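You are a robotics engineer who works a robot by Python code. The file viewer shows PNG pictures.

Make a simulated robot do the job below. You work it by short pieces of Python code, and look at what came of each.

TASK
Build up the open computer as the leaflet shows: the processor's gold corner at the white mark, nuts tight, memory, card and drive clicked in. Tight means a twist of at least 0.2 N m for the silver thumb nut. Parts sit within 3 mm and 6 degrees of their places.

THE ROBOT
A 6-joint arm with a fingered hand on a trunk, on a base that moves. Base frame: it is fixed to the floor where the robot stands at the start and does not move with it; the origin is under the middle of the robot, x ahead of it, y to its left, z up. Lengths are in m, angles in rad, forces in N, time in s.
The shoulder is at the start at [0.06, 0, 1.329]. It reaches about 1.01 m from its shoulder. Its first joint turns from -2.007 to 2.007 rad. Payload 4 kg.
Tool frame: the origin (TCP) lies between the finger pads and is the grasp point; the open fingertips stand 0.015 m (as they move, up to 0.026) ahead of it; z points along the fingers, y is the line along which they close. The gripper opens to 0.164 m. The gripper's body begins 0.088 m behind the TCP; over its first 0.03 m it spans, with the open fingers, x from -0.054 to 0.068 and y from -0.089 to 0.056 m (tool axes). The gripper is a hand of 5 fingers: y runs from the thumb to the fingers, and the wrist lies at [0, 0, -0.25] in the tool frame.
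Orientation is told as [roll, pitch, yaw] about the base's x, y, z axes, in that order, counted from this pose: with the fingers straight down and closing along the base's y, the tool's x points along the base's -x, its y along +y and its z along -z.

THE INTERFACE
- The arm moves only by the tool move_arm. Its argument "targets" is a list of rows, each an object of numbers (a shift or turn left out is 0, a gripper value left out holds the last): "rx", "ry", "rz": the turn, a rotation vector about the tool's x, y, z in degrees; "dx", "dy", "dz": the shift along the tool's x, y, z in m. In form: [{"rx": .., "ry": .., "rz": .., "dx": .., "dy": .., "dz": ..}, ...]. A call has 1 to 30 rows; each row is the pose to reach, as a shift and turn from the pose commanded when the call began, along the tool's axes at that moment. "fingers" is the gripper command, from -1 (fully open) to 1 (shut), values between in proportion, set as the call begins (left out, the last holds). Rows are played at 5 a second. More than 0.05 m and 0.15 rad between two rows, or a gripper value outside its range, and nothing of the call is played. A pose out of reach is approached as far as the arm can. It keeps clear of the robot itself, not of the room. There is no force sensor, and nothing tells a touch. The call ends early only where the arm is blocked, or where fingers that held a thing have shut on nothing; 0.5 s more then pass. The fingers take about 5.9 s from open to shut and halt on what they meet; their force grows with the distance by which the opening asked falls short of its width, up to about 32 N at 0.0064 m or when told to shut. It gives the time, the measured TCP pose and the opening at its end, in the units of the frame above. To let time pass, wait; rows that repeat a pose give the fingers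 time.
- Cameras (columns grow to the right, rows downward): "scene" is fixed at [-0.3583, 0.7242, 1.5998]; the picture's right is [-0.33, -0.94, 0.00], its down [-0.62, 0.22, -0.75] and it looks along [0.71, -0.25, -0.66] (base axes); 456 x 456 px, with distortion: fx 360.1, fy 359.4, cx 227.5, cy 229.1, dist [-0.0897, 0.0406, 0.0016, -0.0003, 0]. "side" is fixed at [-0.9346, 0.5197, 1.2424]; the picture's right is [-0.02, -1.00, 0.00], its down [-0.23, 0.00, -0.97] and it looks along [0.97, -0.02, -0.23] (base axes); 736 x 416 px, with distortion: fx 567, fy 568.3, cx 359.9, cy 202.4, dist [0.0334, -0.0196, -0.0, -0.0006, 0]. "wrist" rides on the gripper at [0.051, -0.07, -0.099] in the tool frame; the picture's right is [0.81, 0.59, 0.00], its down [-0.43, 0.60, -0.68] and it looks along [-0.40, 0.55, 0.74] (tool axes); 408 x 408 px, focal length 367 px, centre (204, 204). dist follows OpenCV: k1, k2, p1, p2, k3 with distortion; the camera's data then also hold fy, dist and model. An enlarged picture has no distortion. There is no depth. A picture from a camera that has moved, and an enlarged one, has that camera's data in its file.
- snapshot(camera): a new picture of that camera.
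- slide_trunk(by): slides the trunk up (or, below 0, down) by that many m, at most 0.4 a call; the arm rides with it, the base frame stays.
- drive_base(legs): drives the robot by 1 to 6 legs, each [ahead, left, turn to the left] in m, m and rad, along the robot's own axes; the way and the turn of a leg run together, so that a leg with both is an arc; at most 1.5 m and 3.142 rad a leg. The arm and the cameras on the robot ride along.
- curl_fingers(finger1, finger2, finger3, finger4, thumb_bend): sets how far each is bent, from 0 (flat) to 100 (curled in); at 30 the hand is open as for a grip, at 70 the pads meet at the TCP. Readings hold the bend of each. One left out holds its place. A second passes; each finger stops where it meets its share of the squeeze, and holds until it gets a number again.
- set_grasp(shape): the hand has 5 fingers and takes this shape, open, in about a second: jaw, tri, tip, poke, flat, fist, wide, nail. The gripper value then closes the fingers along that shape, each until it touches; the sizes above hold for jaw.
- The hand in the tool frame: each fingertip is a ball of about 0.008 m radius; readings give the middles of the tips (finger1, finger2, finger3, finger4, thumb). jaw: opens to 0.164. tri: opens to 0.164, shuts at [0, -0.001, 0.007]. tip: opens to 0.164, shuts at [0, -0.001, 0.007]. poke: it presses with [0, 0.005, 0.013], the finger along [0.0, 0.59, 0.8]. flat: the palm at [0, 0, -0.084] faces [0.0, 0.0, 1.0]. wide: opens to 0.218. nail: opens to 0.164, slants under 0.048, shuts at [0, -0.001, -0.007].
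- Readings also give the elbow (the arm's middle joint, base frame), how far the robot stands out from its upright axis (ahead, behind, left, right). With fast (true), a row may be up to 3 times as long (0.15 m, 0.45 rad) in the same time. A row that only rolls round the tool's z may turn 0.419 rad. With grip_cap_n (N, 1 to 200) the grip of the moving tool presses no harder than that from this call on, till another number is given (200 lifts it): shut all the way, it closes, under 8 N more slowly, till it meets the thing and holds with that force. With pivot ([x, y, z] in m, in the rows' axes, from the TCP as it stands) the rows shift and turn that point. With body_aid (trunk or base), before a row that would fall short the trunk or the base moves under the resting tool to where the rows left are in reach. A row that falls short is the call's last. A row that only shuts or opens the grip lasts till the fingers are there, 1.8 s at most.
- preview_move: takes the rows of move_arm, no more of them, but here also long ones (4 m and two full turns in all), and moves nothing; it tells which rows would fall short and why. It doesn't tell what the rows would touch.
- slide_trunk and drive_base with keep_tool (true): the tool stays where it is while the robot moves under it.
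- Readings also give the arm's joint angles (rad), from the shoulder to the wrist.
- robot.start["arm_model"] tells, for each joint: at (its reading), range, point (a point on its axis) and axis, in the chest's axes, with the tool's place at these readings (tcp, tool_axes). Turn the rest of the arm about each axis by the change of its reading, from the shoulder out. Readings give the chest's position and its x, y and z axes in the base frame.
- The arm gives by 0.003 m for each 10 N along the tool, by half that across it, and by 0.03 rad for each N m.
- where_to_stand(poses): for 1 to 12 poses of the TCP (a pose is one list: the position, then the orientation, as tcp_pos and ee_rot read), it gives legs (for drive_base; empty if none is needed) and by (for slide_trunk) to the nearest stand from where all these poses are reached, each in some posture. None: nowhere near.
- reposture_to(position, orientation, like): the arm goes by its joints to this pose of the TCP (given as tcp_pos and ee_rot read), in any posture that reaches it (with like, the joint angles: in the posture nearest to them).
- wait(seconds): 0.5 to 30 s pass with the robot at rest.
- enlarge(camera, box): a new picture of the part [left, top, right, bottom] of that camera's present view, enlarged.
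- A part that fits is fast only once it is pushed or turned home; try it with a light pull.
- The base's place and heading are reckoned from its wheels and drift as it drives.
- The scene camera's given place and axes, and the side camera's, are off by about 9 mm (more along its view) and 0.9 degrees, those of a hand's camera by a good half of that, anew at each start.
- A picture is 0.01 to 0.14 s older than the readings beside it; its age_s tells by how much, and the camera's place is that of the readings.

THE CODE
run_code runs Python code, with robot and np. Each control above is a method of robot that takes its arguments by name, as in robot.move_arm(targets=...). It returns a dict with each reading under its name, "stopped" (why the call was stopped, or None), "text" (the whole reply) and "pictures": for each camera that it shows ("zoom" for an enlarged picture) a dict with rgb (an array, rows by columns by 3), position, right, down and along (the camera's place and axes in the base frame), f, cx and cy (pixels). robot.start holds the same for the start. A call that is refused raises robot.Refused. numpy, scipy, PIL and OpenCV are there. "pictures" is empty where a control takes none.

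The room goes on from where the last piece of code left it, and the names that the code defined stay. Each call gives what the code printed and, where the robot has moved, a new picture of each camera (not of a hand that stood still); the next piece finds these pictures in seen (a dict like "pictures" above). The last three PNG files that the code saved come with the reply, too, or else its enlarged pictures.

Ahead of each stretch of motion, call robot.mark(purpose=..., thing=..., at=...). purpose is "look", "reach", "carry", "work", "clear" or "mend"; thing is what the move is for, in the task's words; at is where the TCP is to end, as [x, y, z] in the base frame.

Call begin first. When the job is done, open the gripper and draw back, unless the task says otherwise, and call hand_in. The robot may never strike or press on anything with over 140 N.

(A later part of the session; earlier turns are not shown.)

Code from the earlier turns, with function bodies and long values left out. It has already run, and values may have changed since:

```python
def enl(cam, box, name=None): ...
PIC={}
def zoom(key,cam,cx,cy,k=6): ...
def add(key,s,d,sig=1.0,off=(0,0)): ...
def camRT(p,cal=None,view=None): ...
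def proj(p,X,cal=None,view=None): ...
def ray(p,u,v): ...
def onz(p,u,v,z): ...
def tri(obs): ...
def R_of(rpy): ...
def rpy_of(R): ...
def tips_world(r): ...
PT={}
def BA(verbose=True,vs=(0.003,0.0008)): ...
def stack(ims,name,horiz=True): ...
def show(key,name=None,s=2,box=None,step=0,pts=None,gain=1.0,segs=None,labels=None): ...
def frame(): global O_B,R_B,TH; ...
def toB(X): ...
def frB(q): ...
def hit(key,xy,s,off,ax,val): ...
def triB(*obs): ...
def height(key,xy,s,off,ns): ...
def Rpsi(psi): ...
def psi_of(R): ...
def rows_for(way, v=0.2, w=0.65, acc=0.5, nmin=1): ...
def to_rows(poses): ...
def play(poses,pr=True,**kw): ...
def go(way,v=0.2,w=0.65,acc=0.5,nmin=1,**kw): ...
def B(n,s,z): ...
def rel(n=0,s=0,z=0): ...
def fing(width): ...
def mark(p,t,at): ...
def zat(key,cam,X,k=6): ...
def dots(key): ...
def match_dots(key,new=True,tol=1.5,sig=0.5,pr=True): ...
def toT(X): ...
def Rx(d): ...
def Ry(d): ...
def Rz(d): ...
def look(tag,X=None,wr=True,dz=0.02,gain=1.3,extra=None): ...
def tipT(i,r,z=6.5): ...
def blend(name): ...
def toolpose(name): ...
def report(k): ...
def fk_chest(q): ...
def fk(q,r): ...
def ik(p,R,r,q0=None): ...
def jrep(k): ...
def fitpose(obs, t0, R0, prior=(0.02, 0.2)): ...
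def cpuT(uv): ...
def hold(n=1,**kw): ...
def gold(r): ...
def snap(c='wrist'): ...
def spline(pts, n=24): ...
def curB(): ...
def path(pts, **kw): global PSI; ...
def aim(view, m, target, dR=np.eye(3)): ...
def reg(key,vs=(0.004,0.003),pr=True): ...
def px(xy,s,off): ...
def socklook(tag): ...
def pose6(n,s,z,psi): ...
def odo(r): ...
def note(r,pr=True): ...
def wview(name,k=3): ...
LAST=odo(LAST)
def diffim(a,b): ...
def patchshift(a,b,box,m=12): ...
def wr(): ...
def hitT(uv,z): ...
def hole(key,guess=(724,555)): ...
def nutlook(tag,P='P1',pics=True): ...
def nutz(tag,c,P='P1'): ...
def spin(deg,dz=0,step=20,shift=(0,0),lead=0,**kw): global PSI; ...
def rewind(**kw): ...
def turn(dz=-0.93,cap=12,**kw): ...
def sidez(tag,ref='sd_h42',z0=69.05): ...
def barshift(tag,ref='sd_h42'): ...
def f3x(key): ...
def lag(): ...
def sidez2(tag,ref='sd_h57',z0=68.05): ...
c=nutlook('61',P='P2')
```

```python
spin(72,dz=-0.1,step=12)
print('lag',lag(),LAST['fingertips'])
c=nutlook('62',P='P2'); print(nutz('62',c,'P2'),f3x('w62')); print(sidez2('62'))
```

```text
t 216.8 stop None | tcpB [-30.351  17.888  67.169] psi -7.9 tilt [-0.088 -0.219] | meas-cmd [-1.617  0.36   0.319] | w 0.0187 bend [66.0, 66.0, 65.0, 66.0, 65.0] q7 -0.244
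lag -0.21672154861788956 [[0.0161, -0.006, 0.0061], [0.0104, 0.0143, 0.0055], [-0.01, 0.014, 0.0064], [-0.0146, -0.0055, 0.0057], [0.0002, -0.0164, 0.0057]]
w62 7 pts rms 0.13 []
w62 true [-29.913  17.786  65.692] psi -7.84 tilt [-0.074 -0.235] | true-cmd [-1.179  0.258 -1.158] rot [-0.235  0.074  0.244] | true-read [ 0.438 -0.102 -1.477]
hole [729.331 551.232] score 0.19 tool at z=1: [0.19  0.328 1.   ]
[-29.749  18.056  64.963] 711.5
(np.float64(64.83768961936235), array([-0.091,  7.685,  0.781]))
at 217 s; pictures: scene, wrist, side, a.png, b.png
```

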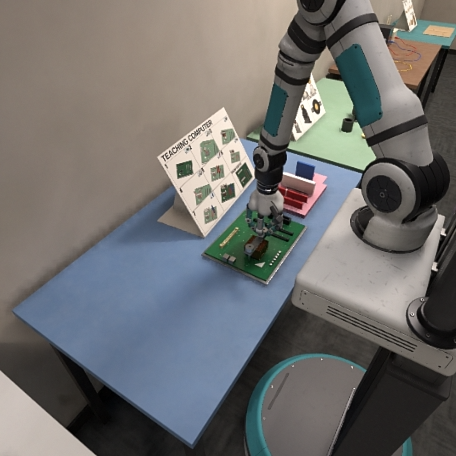

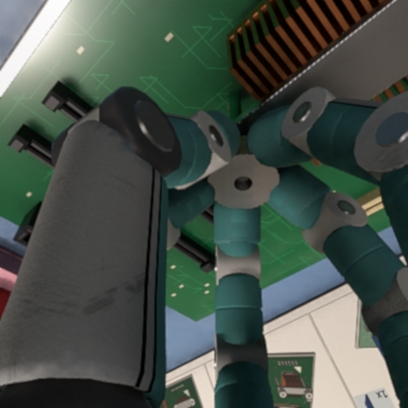

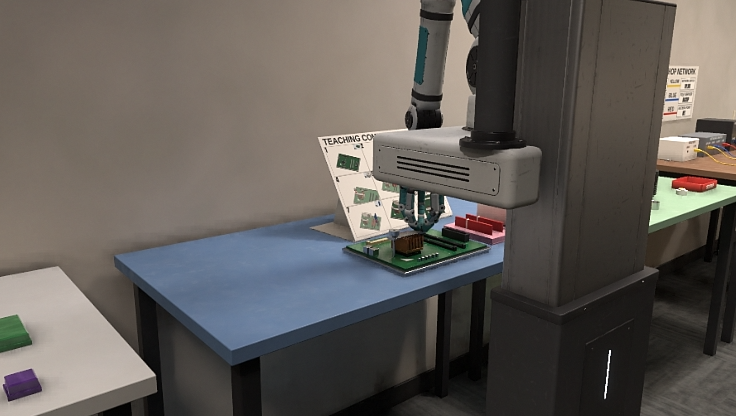

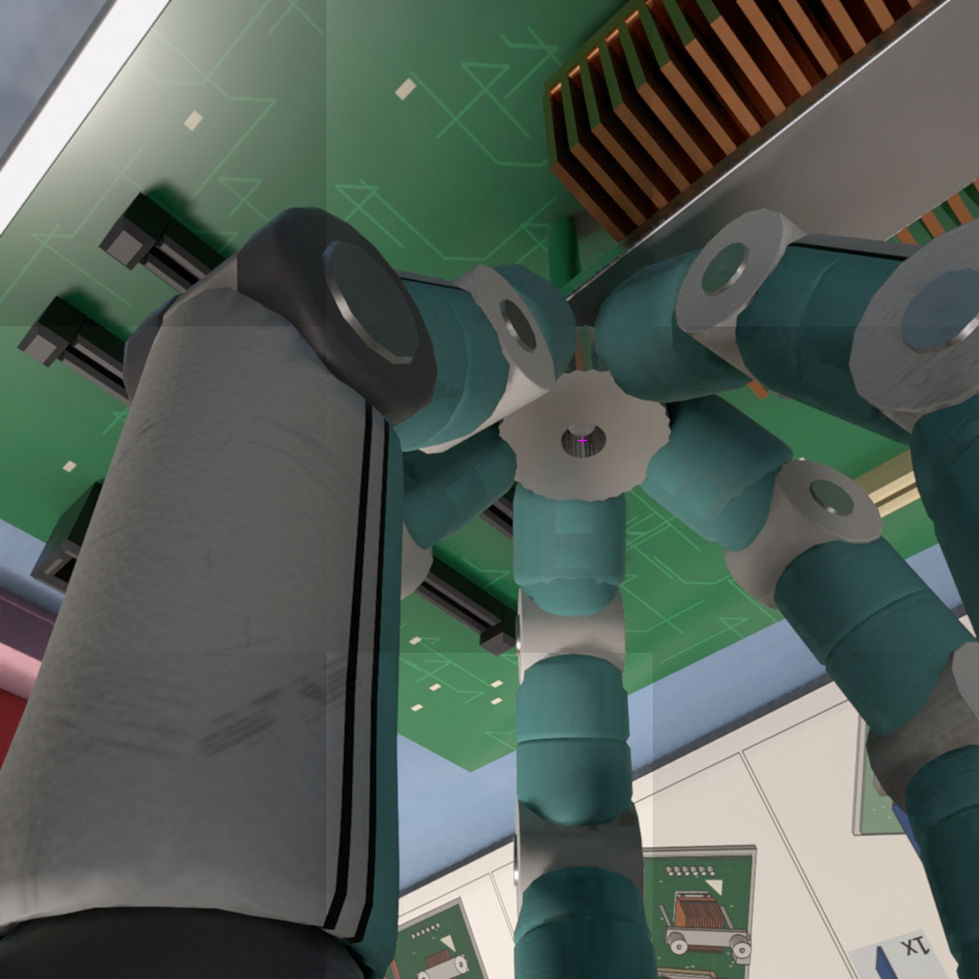

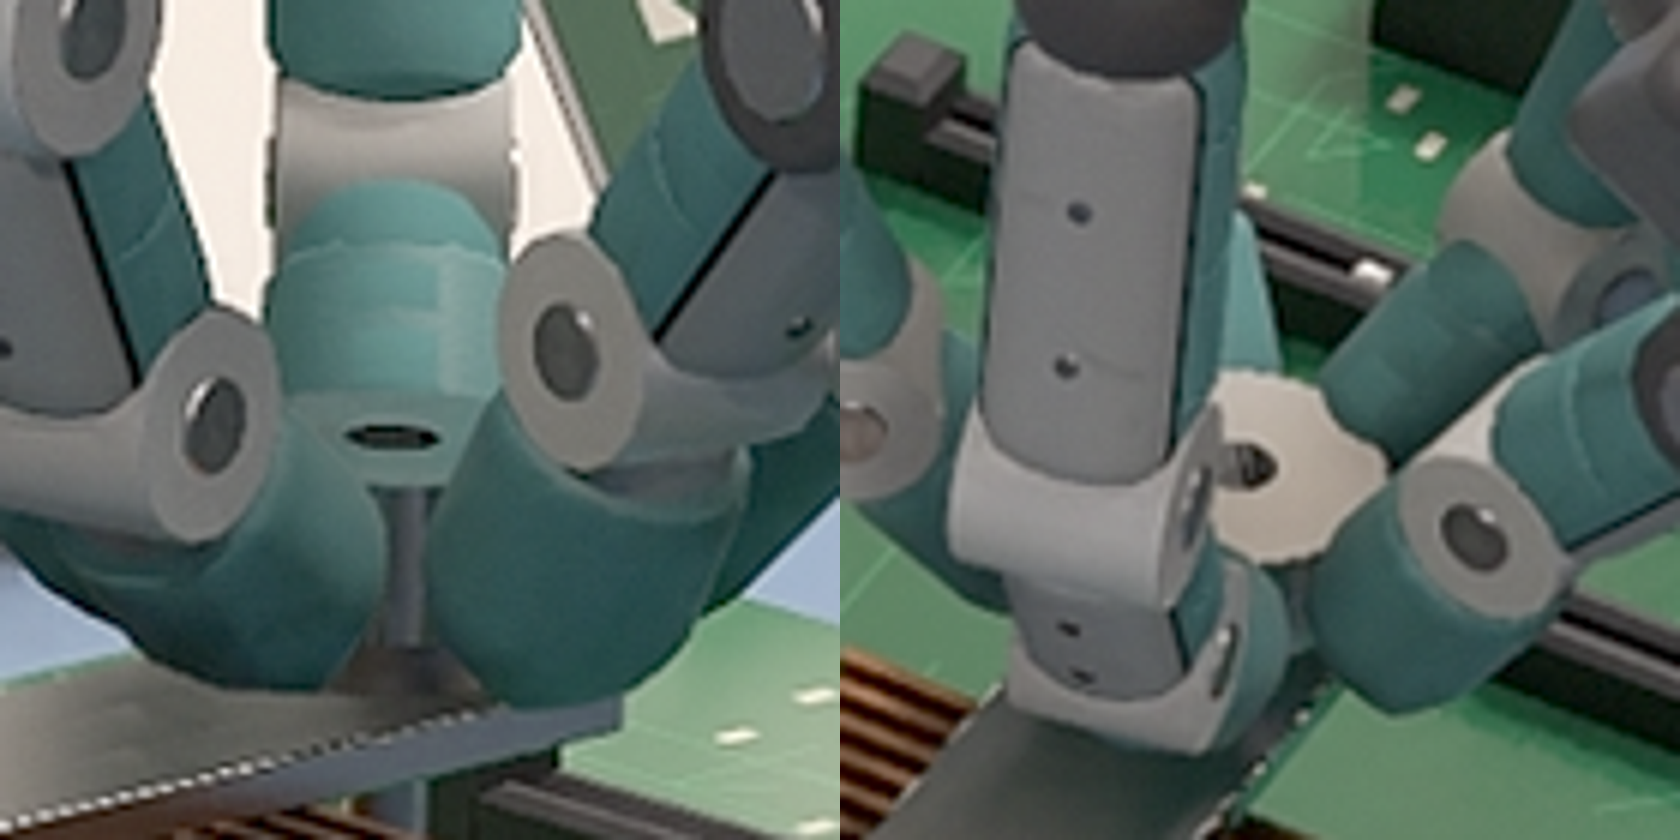

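```python
spin(72,dz=-0.1,step=12)
print('lag',lag(),LAST['fingertips'],LAST['joint angles'])
c=nutlook('63',P='P2'); print(nutz('63',c,'P2'),f3x('w63')); print(sidez2('63'))
```

```text
t 218.6 stop None | tcpB [-30.054  17.779  65.969] psi -80.2 tilt [-0.105  0.273] | meas-cmd [-1.321  0.25  -0.781] | w 0.0185 bend [66.0, 66.0, 66.0, 67.0, 65.0] q7 0.986
lag 0.1478759970212509 [[0.0166, -0.0072, 0.0058], [0.0109, 0.0133, 0.0071], [-0.0117, 0.0113, 0.0065], [-0.0149, -0.0037, 0.006], [0.0002, -0.0164, 0.0057]] [0.398, 0.597, 0.0, 2.321, 0.01, 0.227, 0.986]
w63 3 pts rms 0.21 []
w63 true [-30.583  17.854  65.517] psi -80.24 tilt [-0.142  0.178] | true-cmd [-1.849  0.326 -1.233] rot [ 0.177  0.143 -0.158] | true-read [-0.529  0.075 -0.451]
hole [734.213 547.591] score 0.20 tool at z=1: [0.938 0.192 1.   ]
[-29.593  17.945  64.664] 724.5
(np.float64(64.68170933071524), array([-0.135,  8.058,  0.869]))
at 219 s; pictures: scene, wrist, side, a.png, b.png
```

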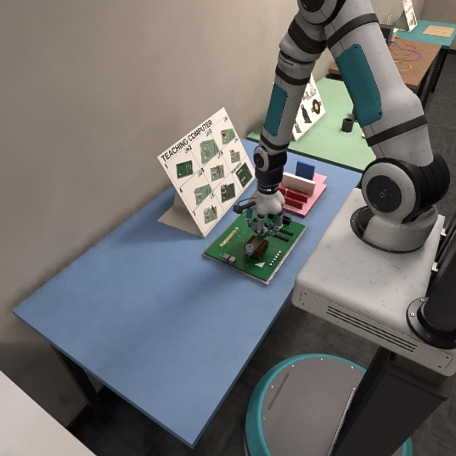

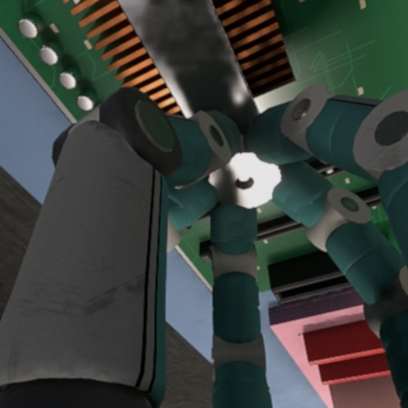

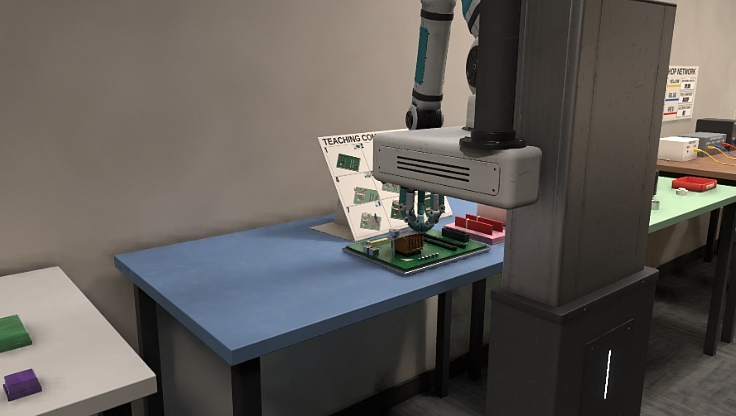

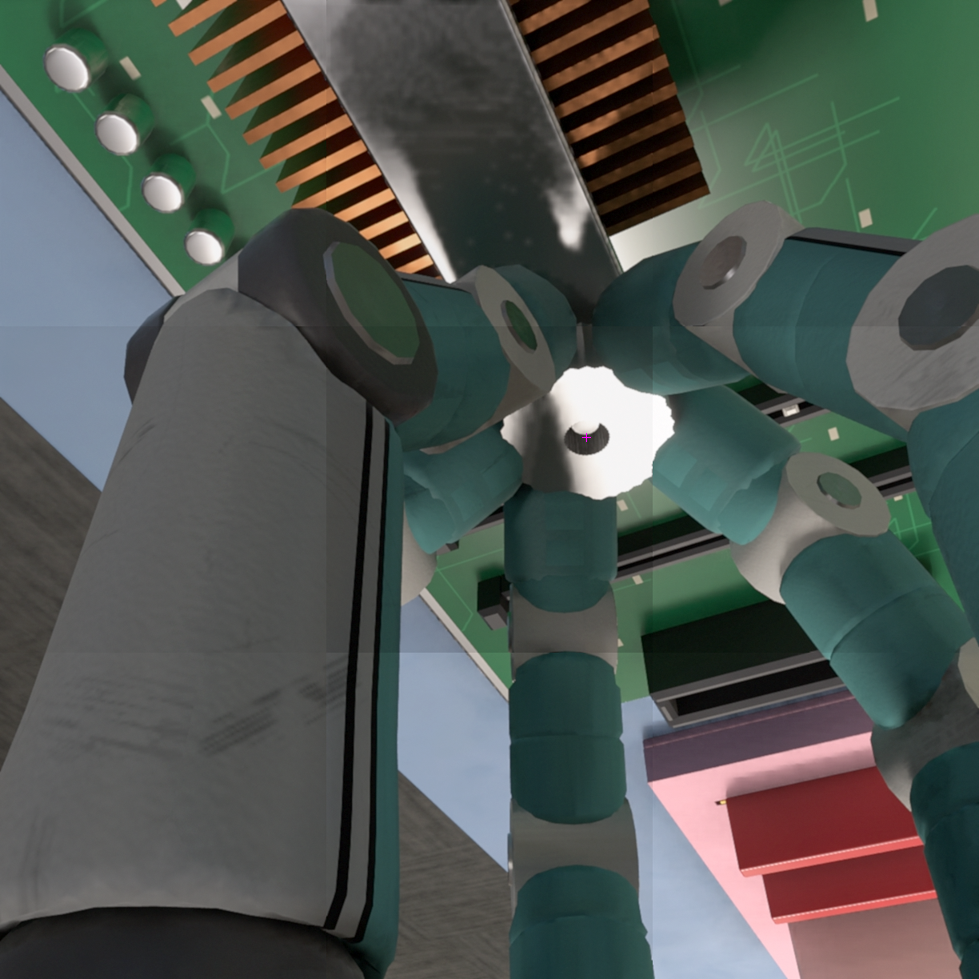

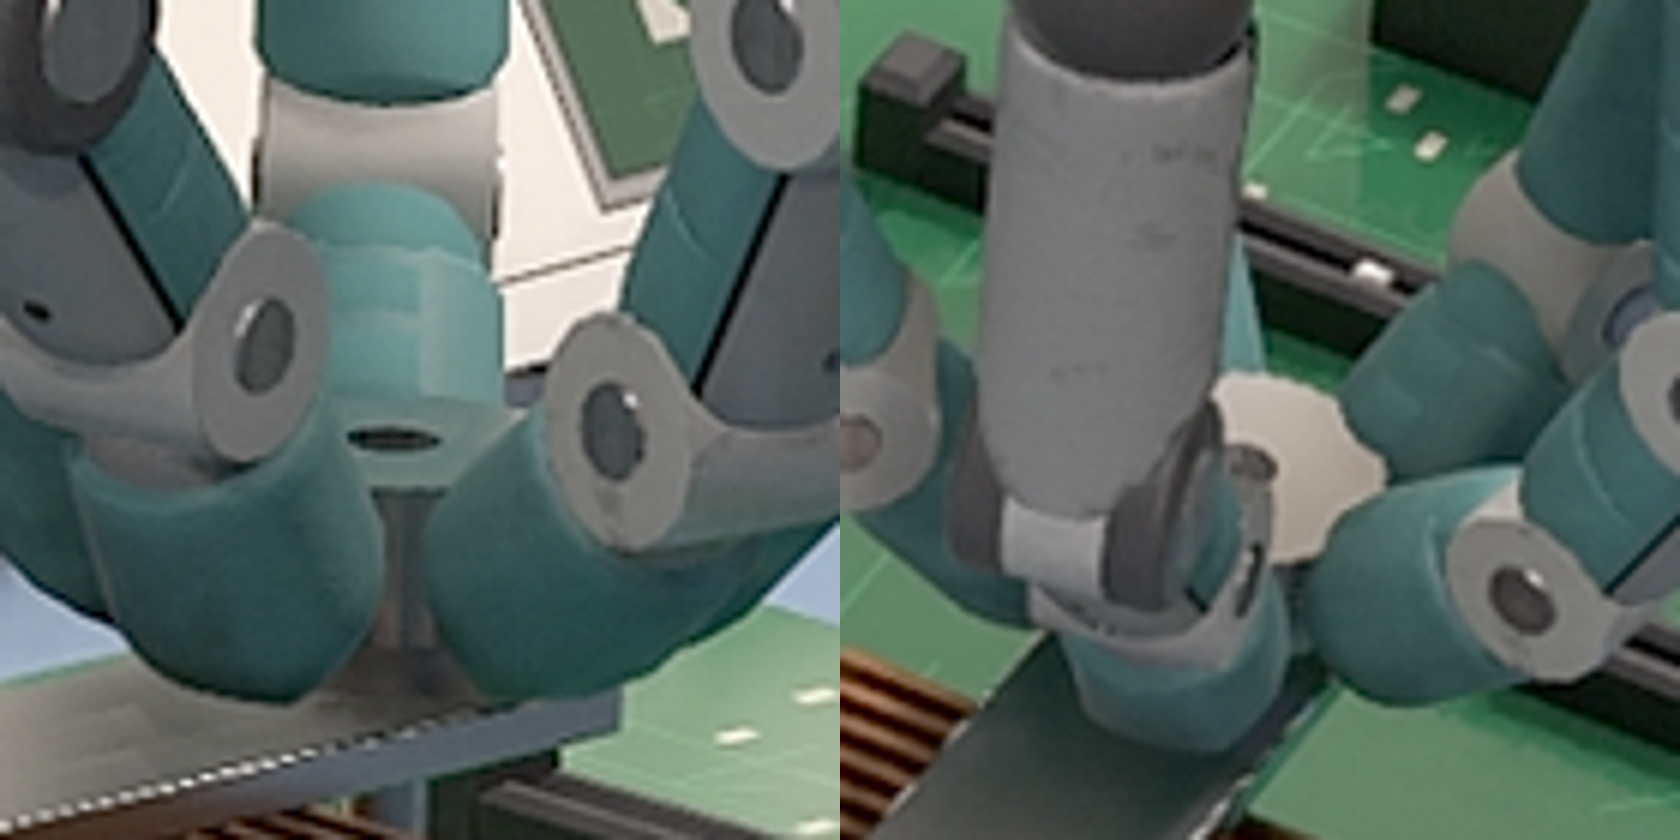

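```python
stack([show('w'+t,None,2.2,[600,400,870,720],gain=1.3) for t in ('61','62','63')],'a.png')
stack([show('w'+t,None,7,[690,510,775,595],gain=1.8) for t in ('61','62','63')],'b.png')
zat('sd_k63','side',PT['P1']+[0,0,.009])
PIC['sd_hk63']=PIC['sd_k63']; print(barshift('k63'))
stack([show('sd_h48',None,3,[300,150,600,390],gain=1.5),show('sd_k63',None,3,[300,150,600,390],gain=1.5)],'c.png')
```

```text
('far end up', np.float64(2.52), 'near end up', np.float64(-0.02404346387833357))
at 219 s; pictures: a.png, b.png, c.png
```

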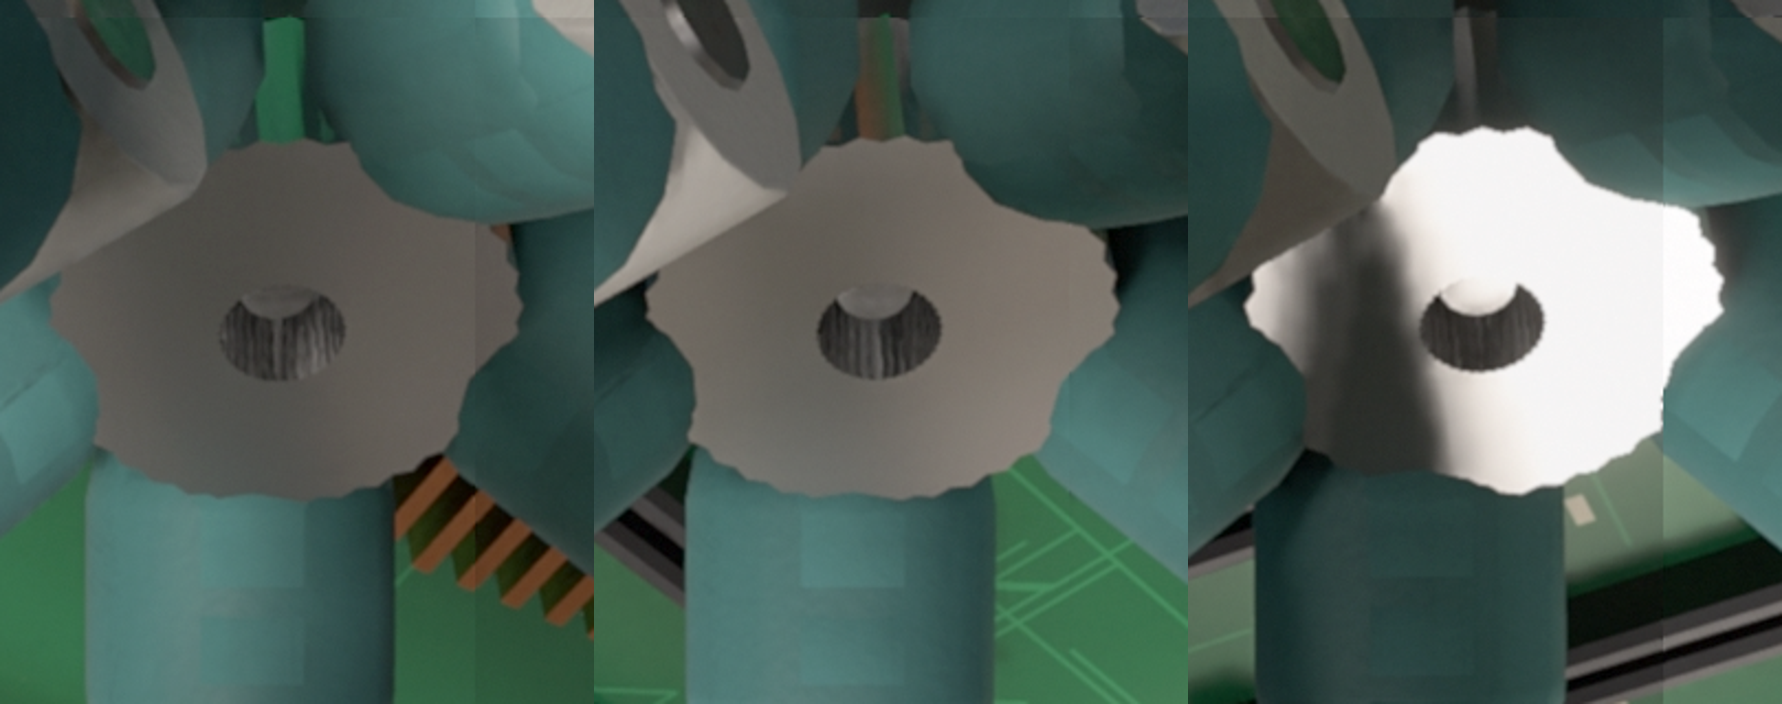

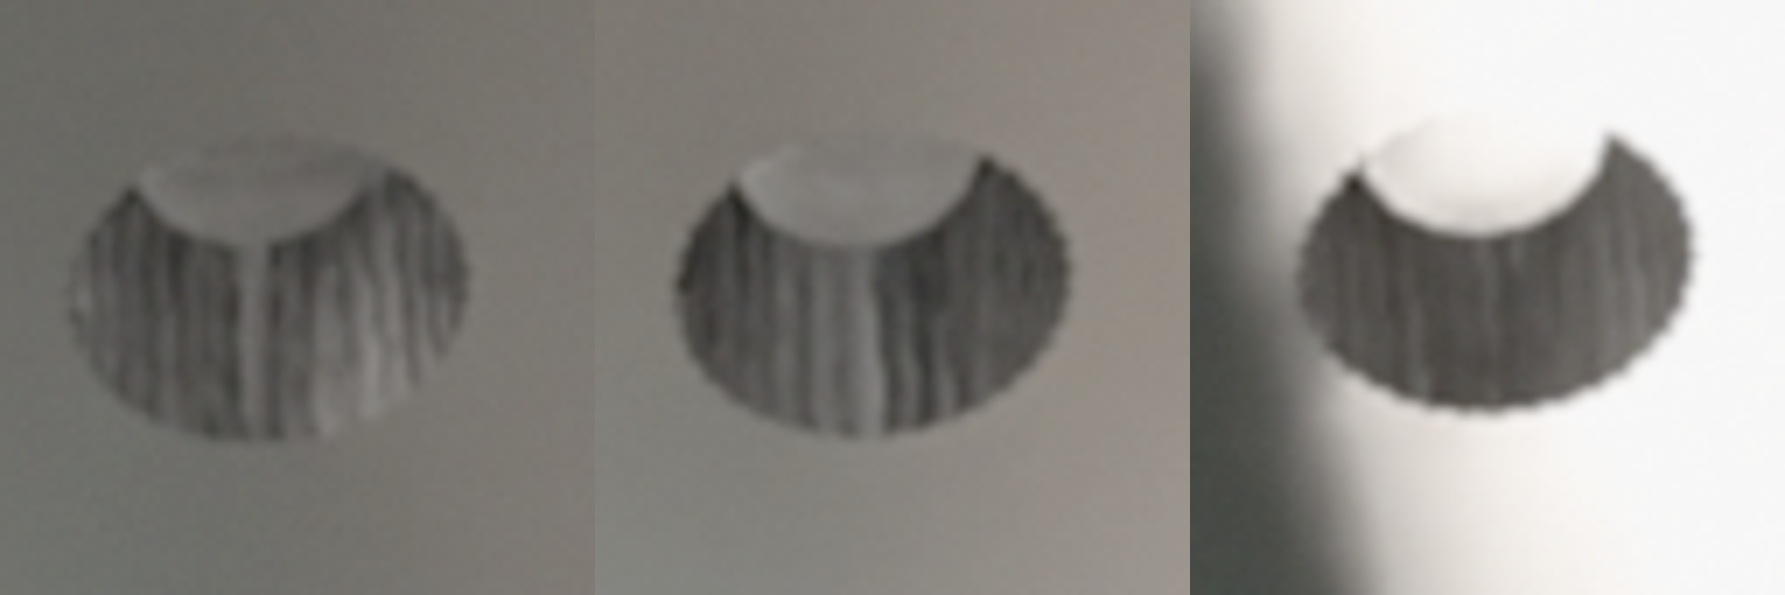

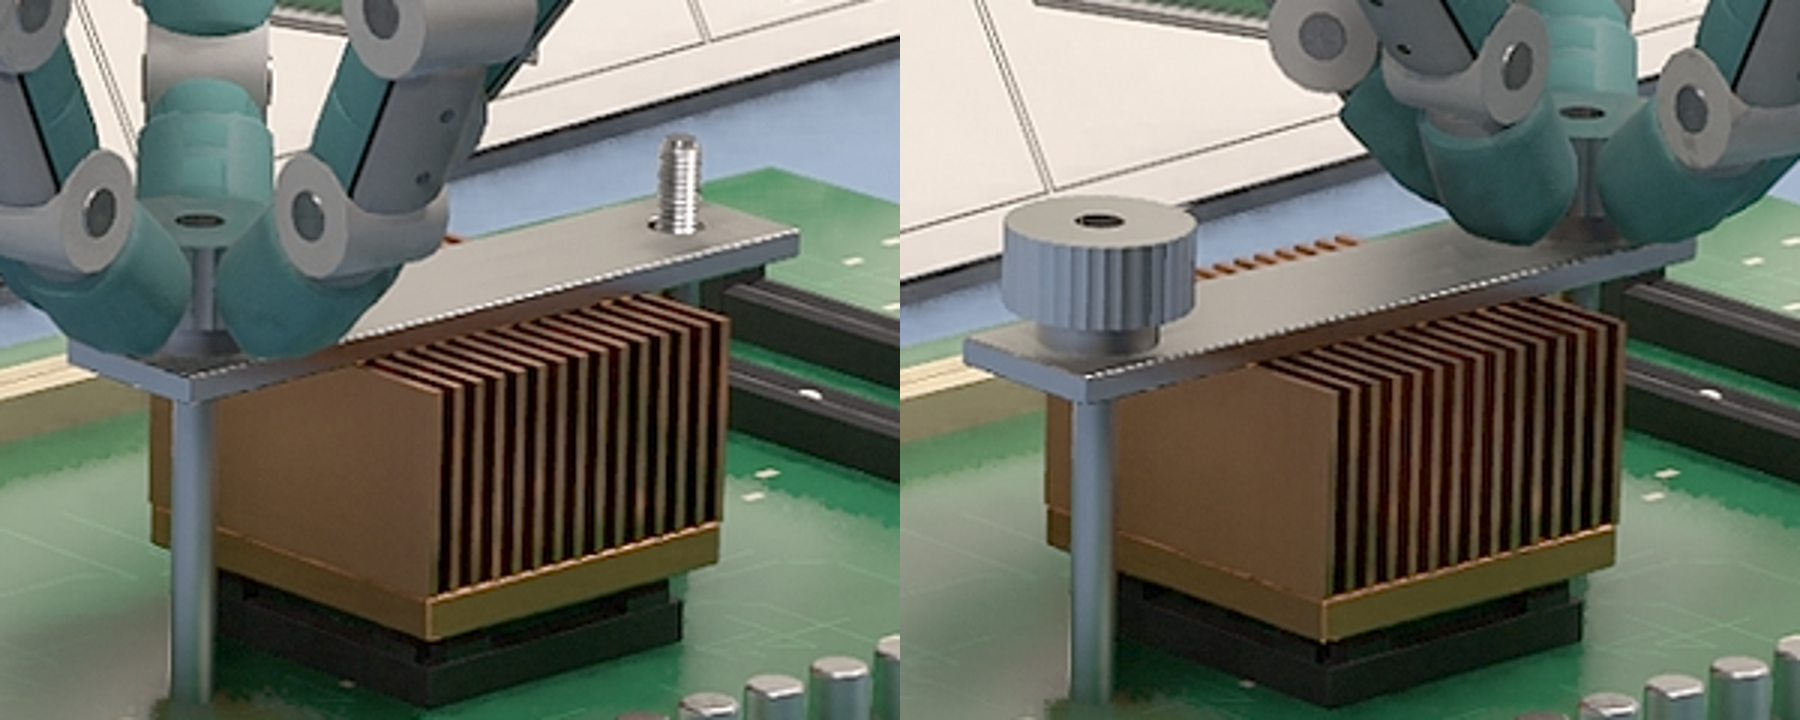

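```python
spin(72,dz=0,step=12,lead=1,fingers=1,grip_cap_n=32)
print('lag',lag(),LAST['fingertips'],LAST['joint angles'])
c=nutlook('64',P='P2'); print(nutz('64',c,'P2'),f3x('w64')); print(sidez2('64'))
stack([show('w'+t,None,2.2,[600,400,870,720],gain=1.3) for t in ('62','63','64')],'c.png')
```

```text
t 220.6 stop None | tcpB [-29.004  20.526  65.069] psi -151.5 tilt [-0.416  0.165] | meas-cmd [-0.271  2.998 -1.681] | w 0.0185 bend [66.0, 66.0, 67.0, 68.0, 65.0] q7 2.239
lag -0.623851938071801 [[0.0159, -0.0097, 0.0055], [0.0142, 0.0108, 0.0061], [-0.007, 0.0147, 0.0064], [-0.0154, -0.0009, 0.0053], [-0.0001, -0.0149, 0.0061]] [0.394, 0.599, 0.0, 2.318, 0.007, 0.23, 2.239]
w64 3 pts rms 0.23 []
w64 true [-30.011  19.788  65.315] psi -151.47 tilt [-0.428  0.178] | true-cmd [-1.278  2.26  -1.435] rot [0.18  0.427 0.613] | true-read [-1.007 -0.738  0.247]
hole [742.806 546.205] score 0.11 tool at z=1: [1.854 0.594 1.   ]
[-29.78   17.873  64.158] 734.5
(np.float64(64.62116954064369), array([0.115, 8.203, 0.908]))
at 221 s; pictures: scene, wrist, side, a.png, b.png, c.png
```

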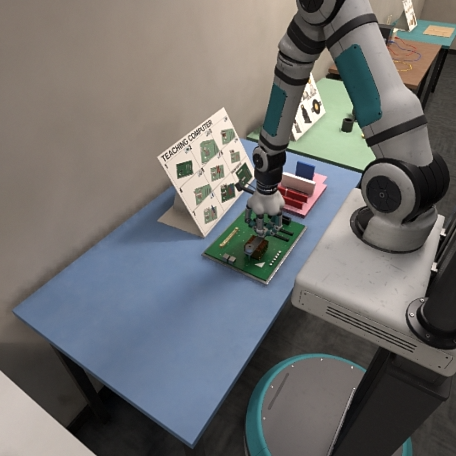

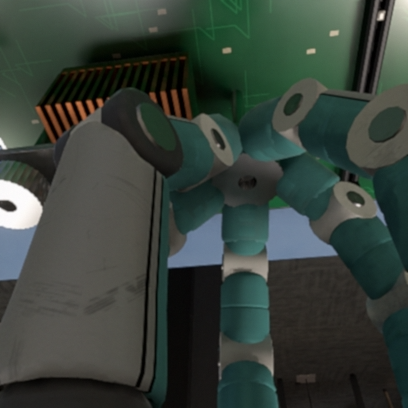

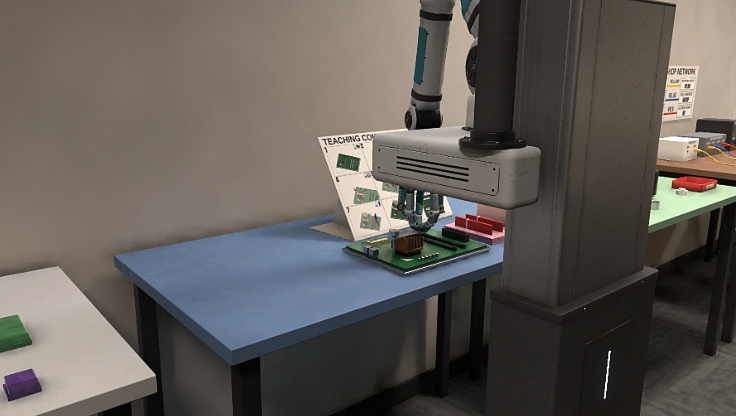

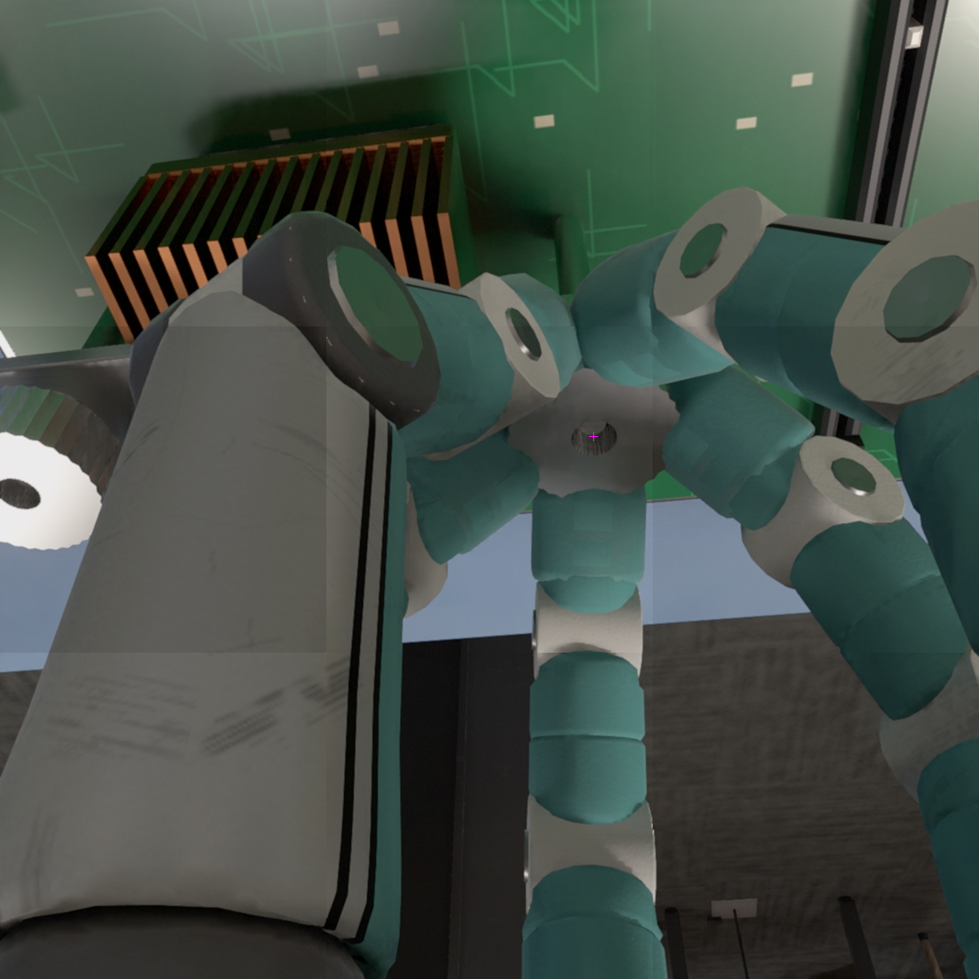

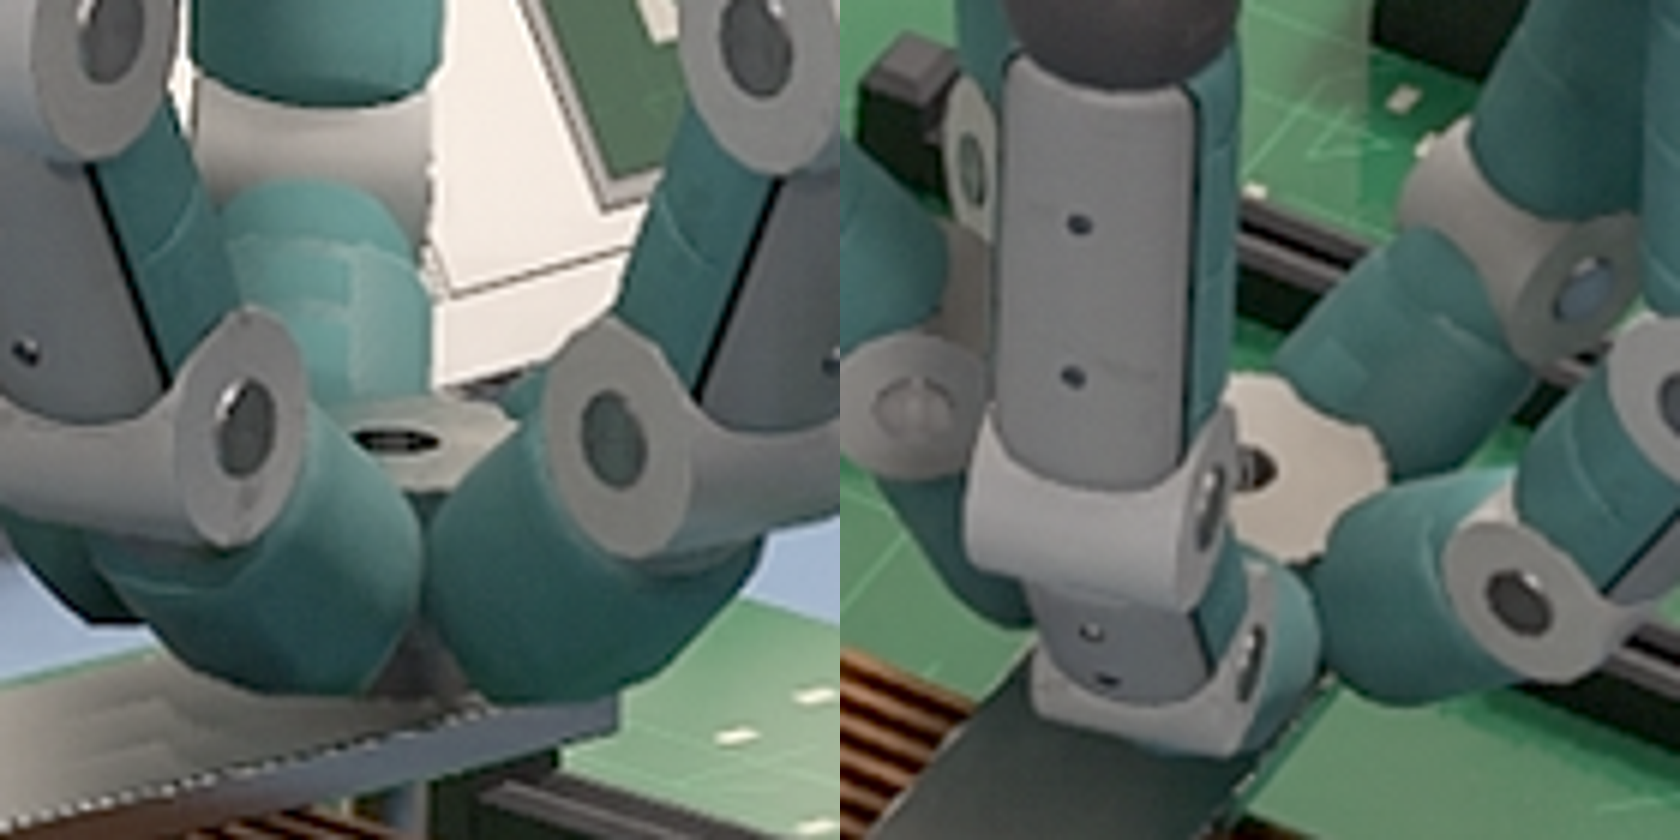

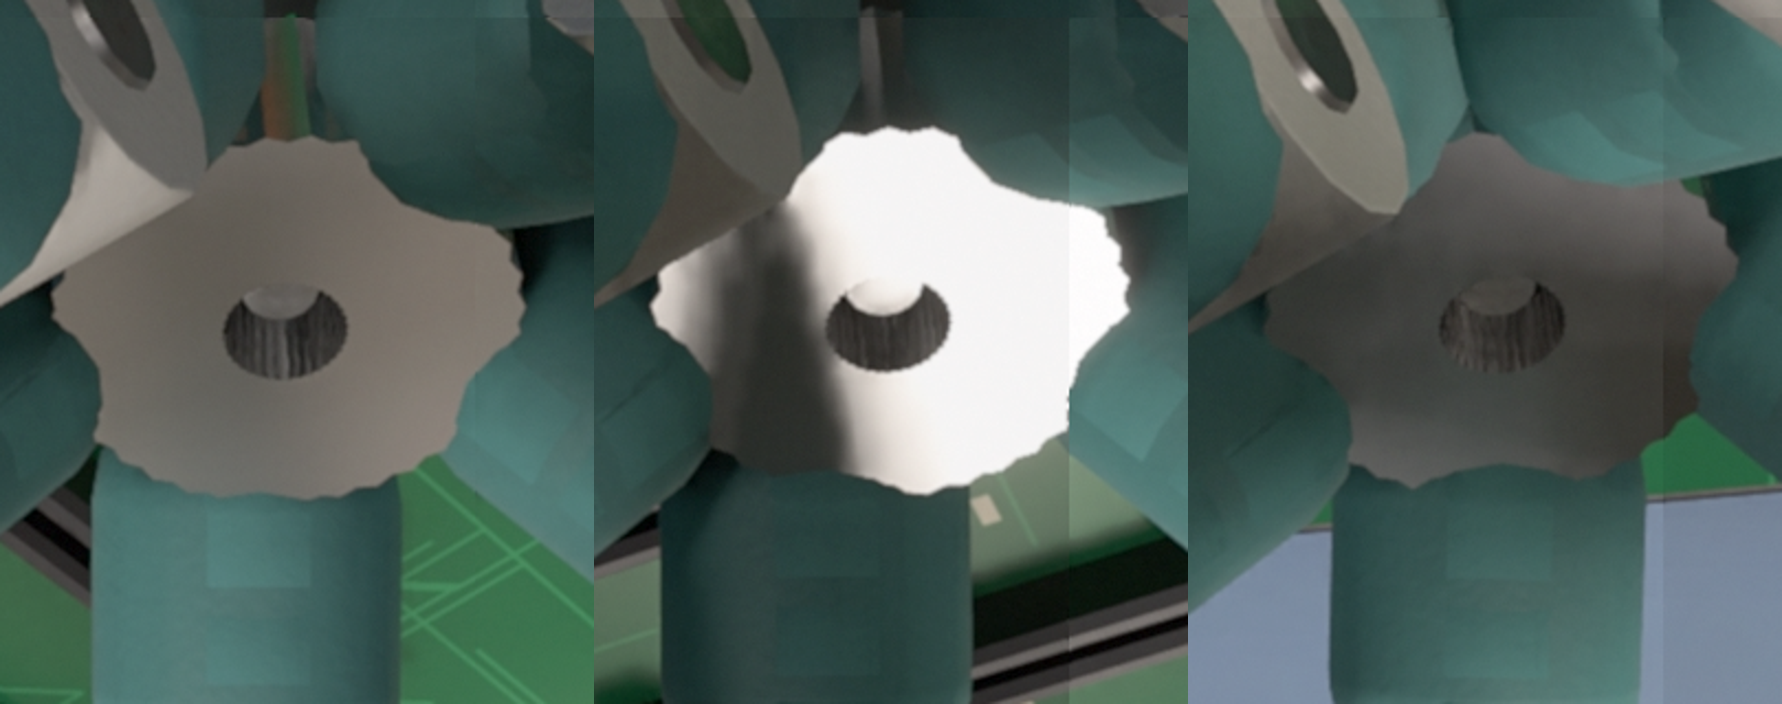

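```python
mark('clear','thumb nut',B(-29,18,90))
hold(1,fingers=fing(0.036))
zat('sd_h65','side',PT['P2']+[0,0,.009]); print(sidez2('65'))
mark('reach','thumb nut',B(-29.6,105.9,67.5))
c0=curB(); print(c0)
path([(c0[0],c0[1],93,c0[3]+50),(-29.4,105.9,93,80),(-29.4,105.9,67.6,137)],v=0.1,w=1.7,acc=0.4)
c=nutlook('66'); print('nutz',nutz('66',c),'sidez',sidez('66'))
```

```text
t 222.9 stop None | tcpB [-29.602  17.544  67.569] psi -152.0 tilt [-0.182  0.098] | meas-cmd [-0.868  0.015  0.819] | w 0.0368 bend [61.0, 62.0, 61.0, 61.0, 61.0] q7 2.246
(np.float64(64.80128683379291), array([0.374, 7.772, 0.861]))
[ -28.733   17.528   66.75  -152.08 ]
Traceback (most recent call last):
  File "code101", line 6, in <module>
    path([(c0[0],c0[1],93,c0[3]+50),(-29.4,105.9,93,80),(-29.4,105.9,67.6,137)],v=0.1,w=1.7,acc=0.4)
    ~~~~^^^^^^^^^^^^^^^^^^^^^^^^^^^^^^^^^^^^^^^^^^^^^^^^^^^^^^^^^^^^^^^^^^^^^^^^^^^^^^^^^^^^^^^^^^^^
  File "code49", line 18, in path
    return go([(B(*p[:3]),Rpsi(p[3])) for p in P[1:]],**kw)
  File "code16", line 46, in go
    def go(way,v=0.2,w=0.65,acc=0.5,nmin=1,**kw): return play(rows_for(way,v,w,acc,nmin),**kw)
                                                         ~~~~^^^^^^^^^^^^^^^^^^^^^^^^^^^^^^^^^
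  File "code16", line 41, in play
    r=robot.move_arm(targets=to_rows(ch),**kw); kw={}
Refused: row 2 steps farther than a row can; nothing moved
at 223 s; pictures: scene, wrist, side, 880_zoom.png
```

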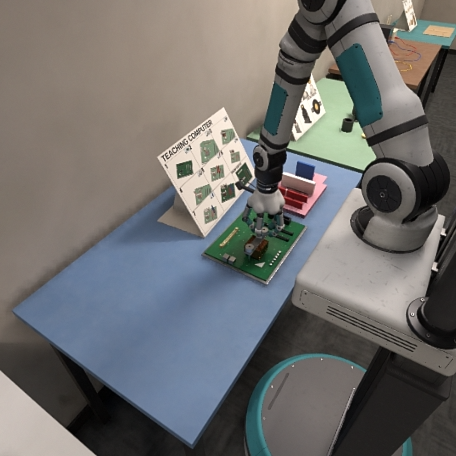

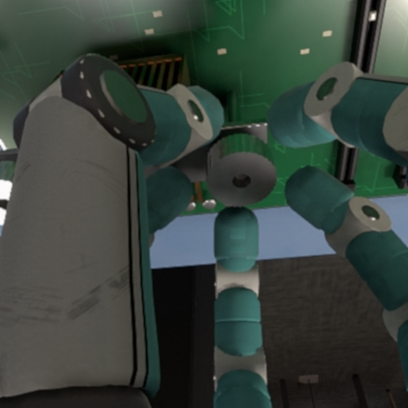

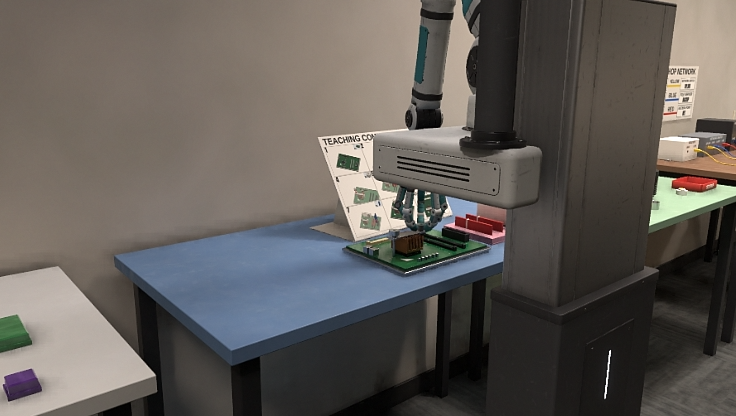

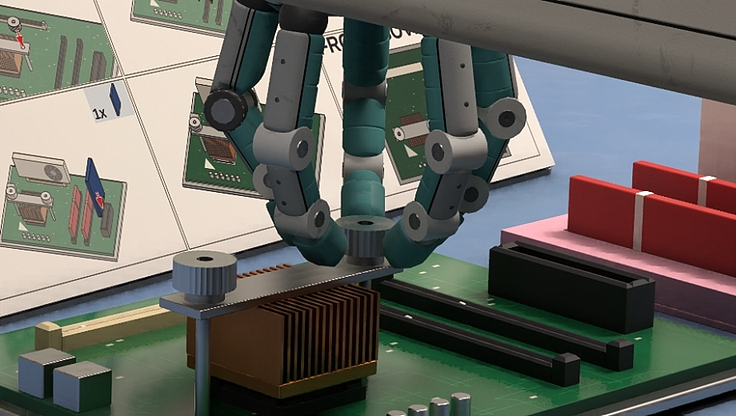

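```python
PSI=-152.08
stack([show('sd_h'+t,None,10,[345,205,390,250],gain=1.5) for t in ('60','63','64','65')],'a.png')
def holec(t,box=(354,216,378,230)):
    a=PIC['sd_h'+t]['rgb'][box[1]:box[3],box[0]:box[2]].astype(float).mean(2)
    pr=a[:,9:15].mean(1); g=np.diff(pr); 
    i=np.argmin(g); j=np.argmax(g)
    f=lambda i,s:(np.arange(i-1,i+2)*np.clip(s*g[i-1:i+2],0,None)).sum()/np.clip(s*g[i-1:i+2],0,None).sum()
    return f(i,-1)+box[1],f(j,1)+box[1]
for t in ('60','61','62','63','64','65'): print(t,holec(t),np.mean(holec(t))*0.418)
```

```text
60 (np.float64(218.9813753581662), np.float64(223.0)) 92.37410744985672
61 (np.float64(219.50229357798165), np.float64(223.5576748410536)) 92.59953339957836
62 (np.float64(219.89713086074178), np.float64(223.8740359897172)) 92.74817387174592
63 (np.float64(220.42941952506595), np.float64(224.4254143646409)) 92.97466028294872
64 (np.float64(220.56424581005587), np.float64(224.64106844741235)) 93.04791067981085
65 (np.float64(219.92380204241948), np.float64(223.9188191881919)) 92.76310783719778
at 223 s; pictures: a.png
```

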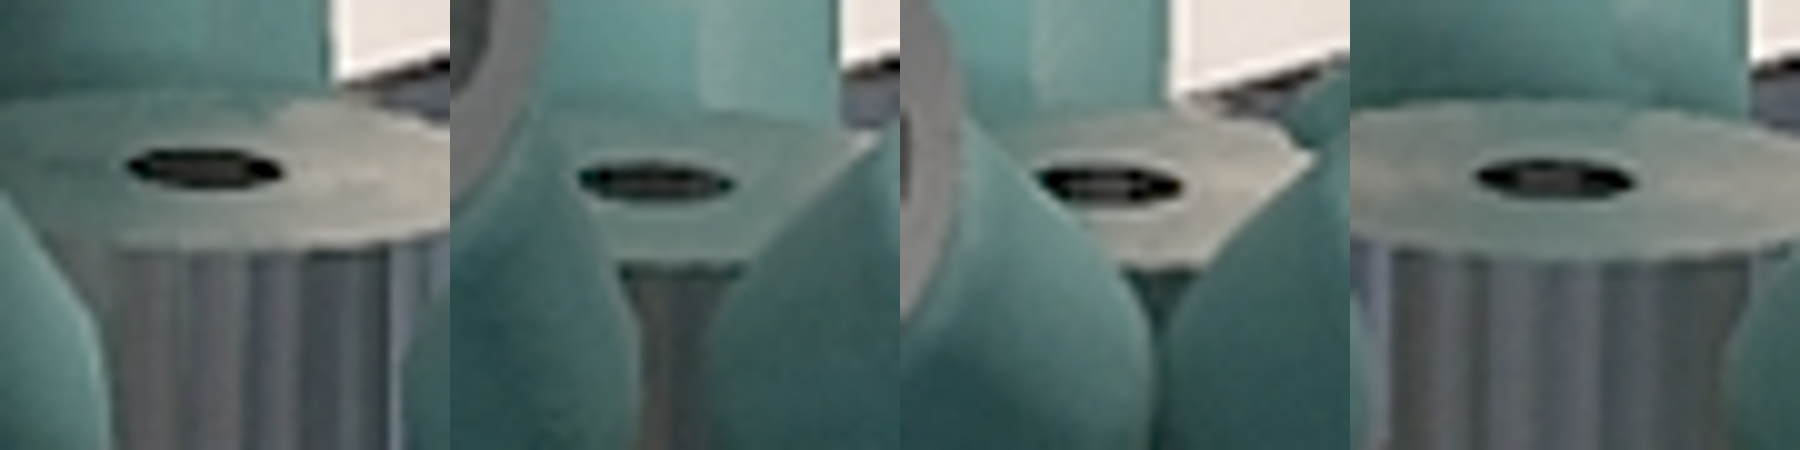

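```python
zat('sd_h65b','side',PT['P2']+[0,0,.009]); print(holec('65b'),np.mean(holec('65b'))*0.418)
ref='sd_h57'
bx={'base far corner':[345,355,385,385],'base near corner':[260,378,300,402],'nut1':[190,250,222,266],'bar near':[158,295,215,320],'fins top':[330,285,382,305],'board key':[450,295,478,312],'cube':[50,360,112,400]}
for t in ('58','60','61','62','63','64','65','65b'):
    print(t,' '.join('%s %s'%(k,np.round(0.41*patchshift(PIC[ref]['rgb'],PIC['sd_h'+t]['rgb'],b,6)[:2],2)) for k,b in bx.items()))
stack([show('sd_h'+t,None,4,[180,200,400,410],gain=1.7) for t in ('64','65b')],'a.png')
```

```text
(np.float64(219.9190031152648), np.float64(223.92022263450835)) 92.7623981817026
58 base far corner [ 0.01 -0.01] base near corner [-0.01  0.  ] nut1 [-0.01 -0.01] bar near [-0.01 -0.  ] fins top [-0.  0.] board key [ 0. -0.] cube [-0.02  0.01]
60 base far corner [ 0. -0.] base near corner [0. 0.] nut1 [-0.01 -0.01] bar near [-0.01 -0.  ] fins top [-0.01  0.01] board key [ 0. -0.] cube [-0.02  0.01]
61 base far corner [-0.47  0.27] base near corner [-0.14  0.05] nut1 [-0.01 -0.01] bar near [-0.37  0.05] fins top [-0.14  0.36] board key [-0.01 -0.  ] cube [-0.02  0.01]
62 base far corner [-0.42  0.35] base near corner [-0.83  0.31] nut1 [ 0.01 -0.01] bar near [-0.41  0.03] fins top [-0.24  0.31] board key [-0.01 -0.  ] cube [-0.02  0.01]
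63 base far corner [-0.46  0.37] base near corner [-0.13  0.06] nut1 [ 0.01 -0.02] bar near [-0.41 -0.  ] fins top [-0.28  0.34] board key [-0.01 -0.  ] cube [-0.02  0.01]
64 base far corner [-0.49  0.37] base near corner [-0.19  0.05] nut1 [-0.   -0.03] bar near [-0.41 -0.02] fins top [-0.33  0.36] board key [-0. -0.] cube [-0.02  0.01]
65 base far corner [-0.57  0.26] base near corner [-0.47 -0.01] nut1 [ 0.09 -0.15] bar near [-0.41 -0.07] fins top [-0.73  0.05] board key [-0. -0.] cube [-0.02  0.01]
65b base far corner [-0.58  0.26] base near corner [-0.47 -0.01] nut1 [ 0.09 -0.15] bar near [-0.41 -0.07] fins top [-0.73  0.05] board key [-0. -0.] cube [-0.02  0.01]
at 223 s; pictures: a.png
```

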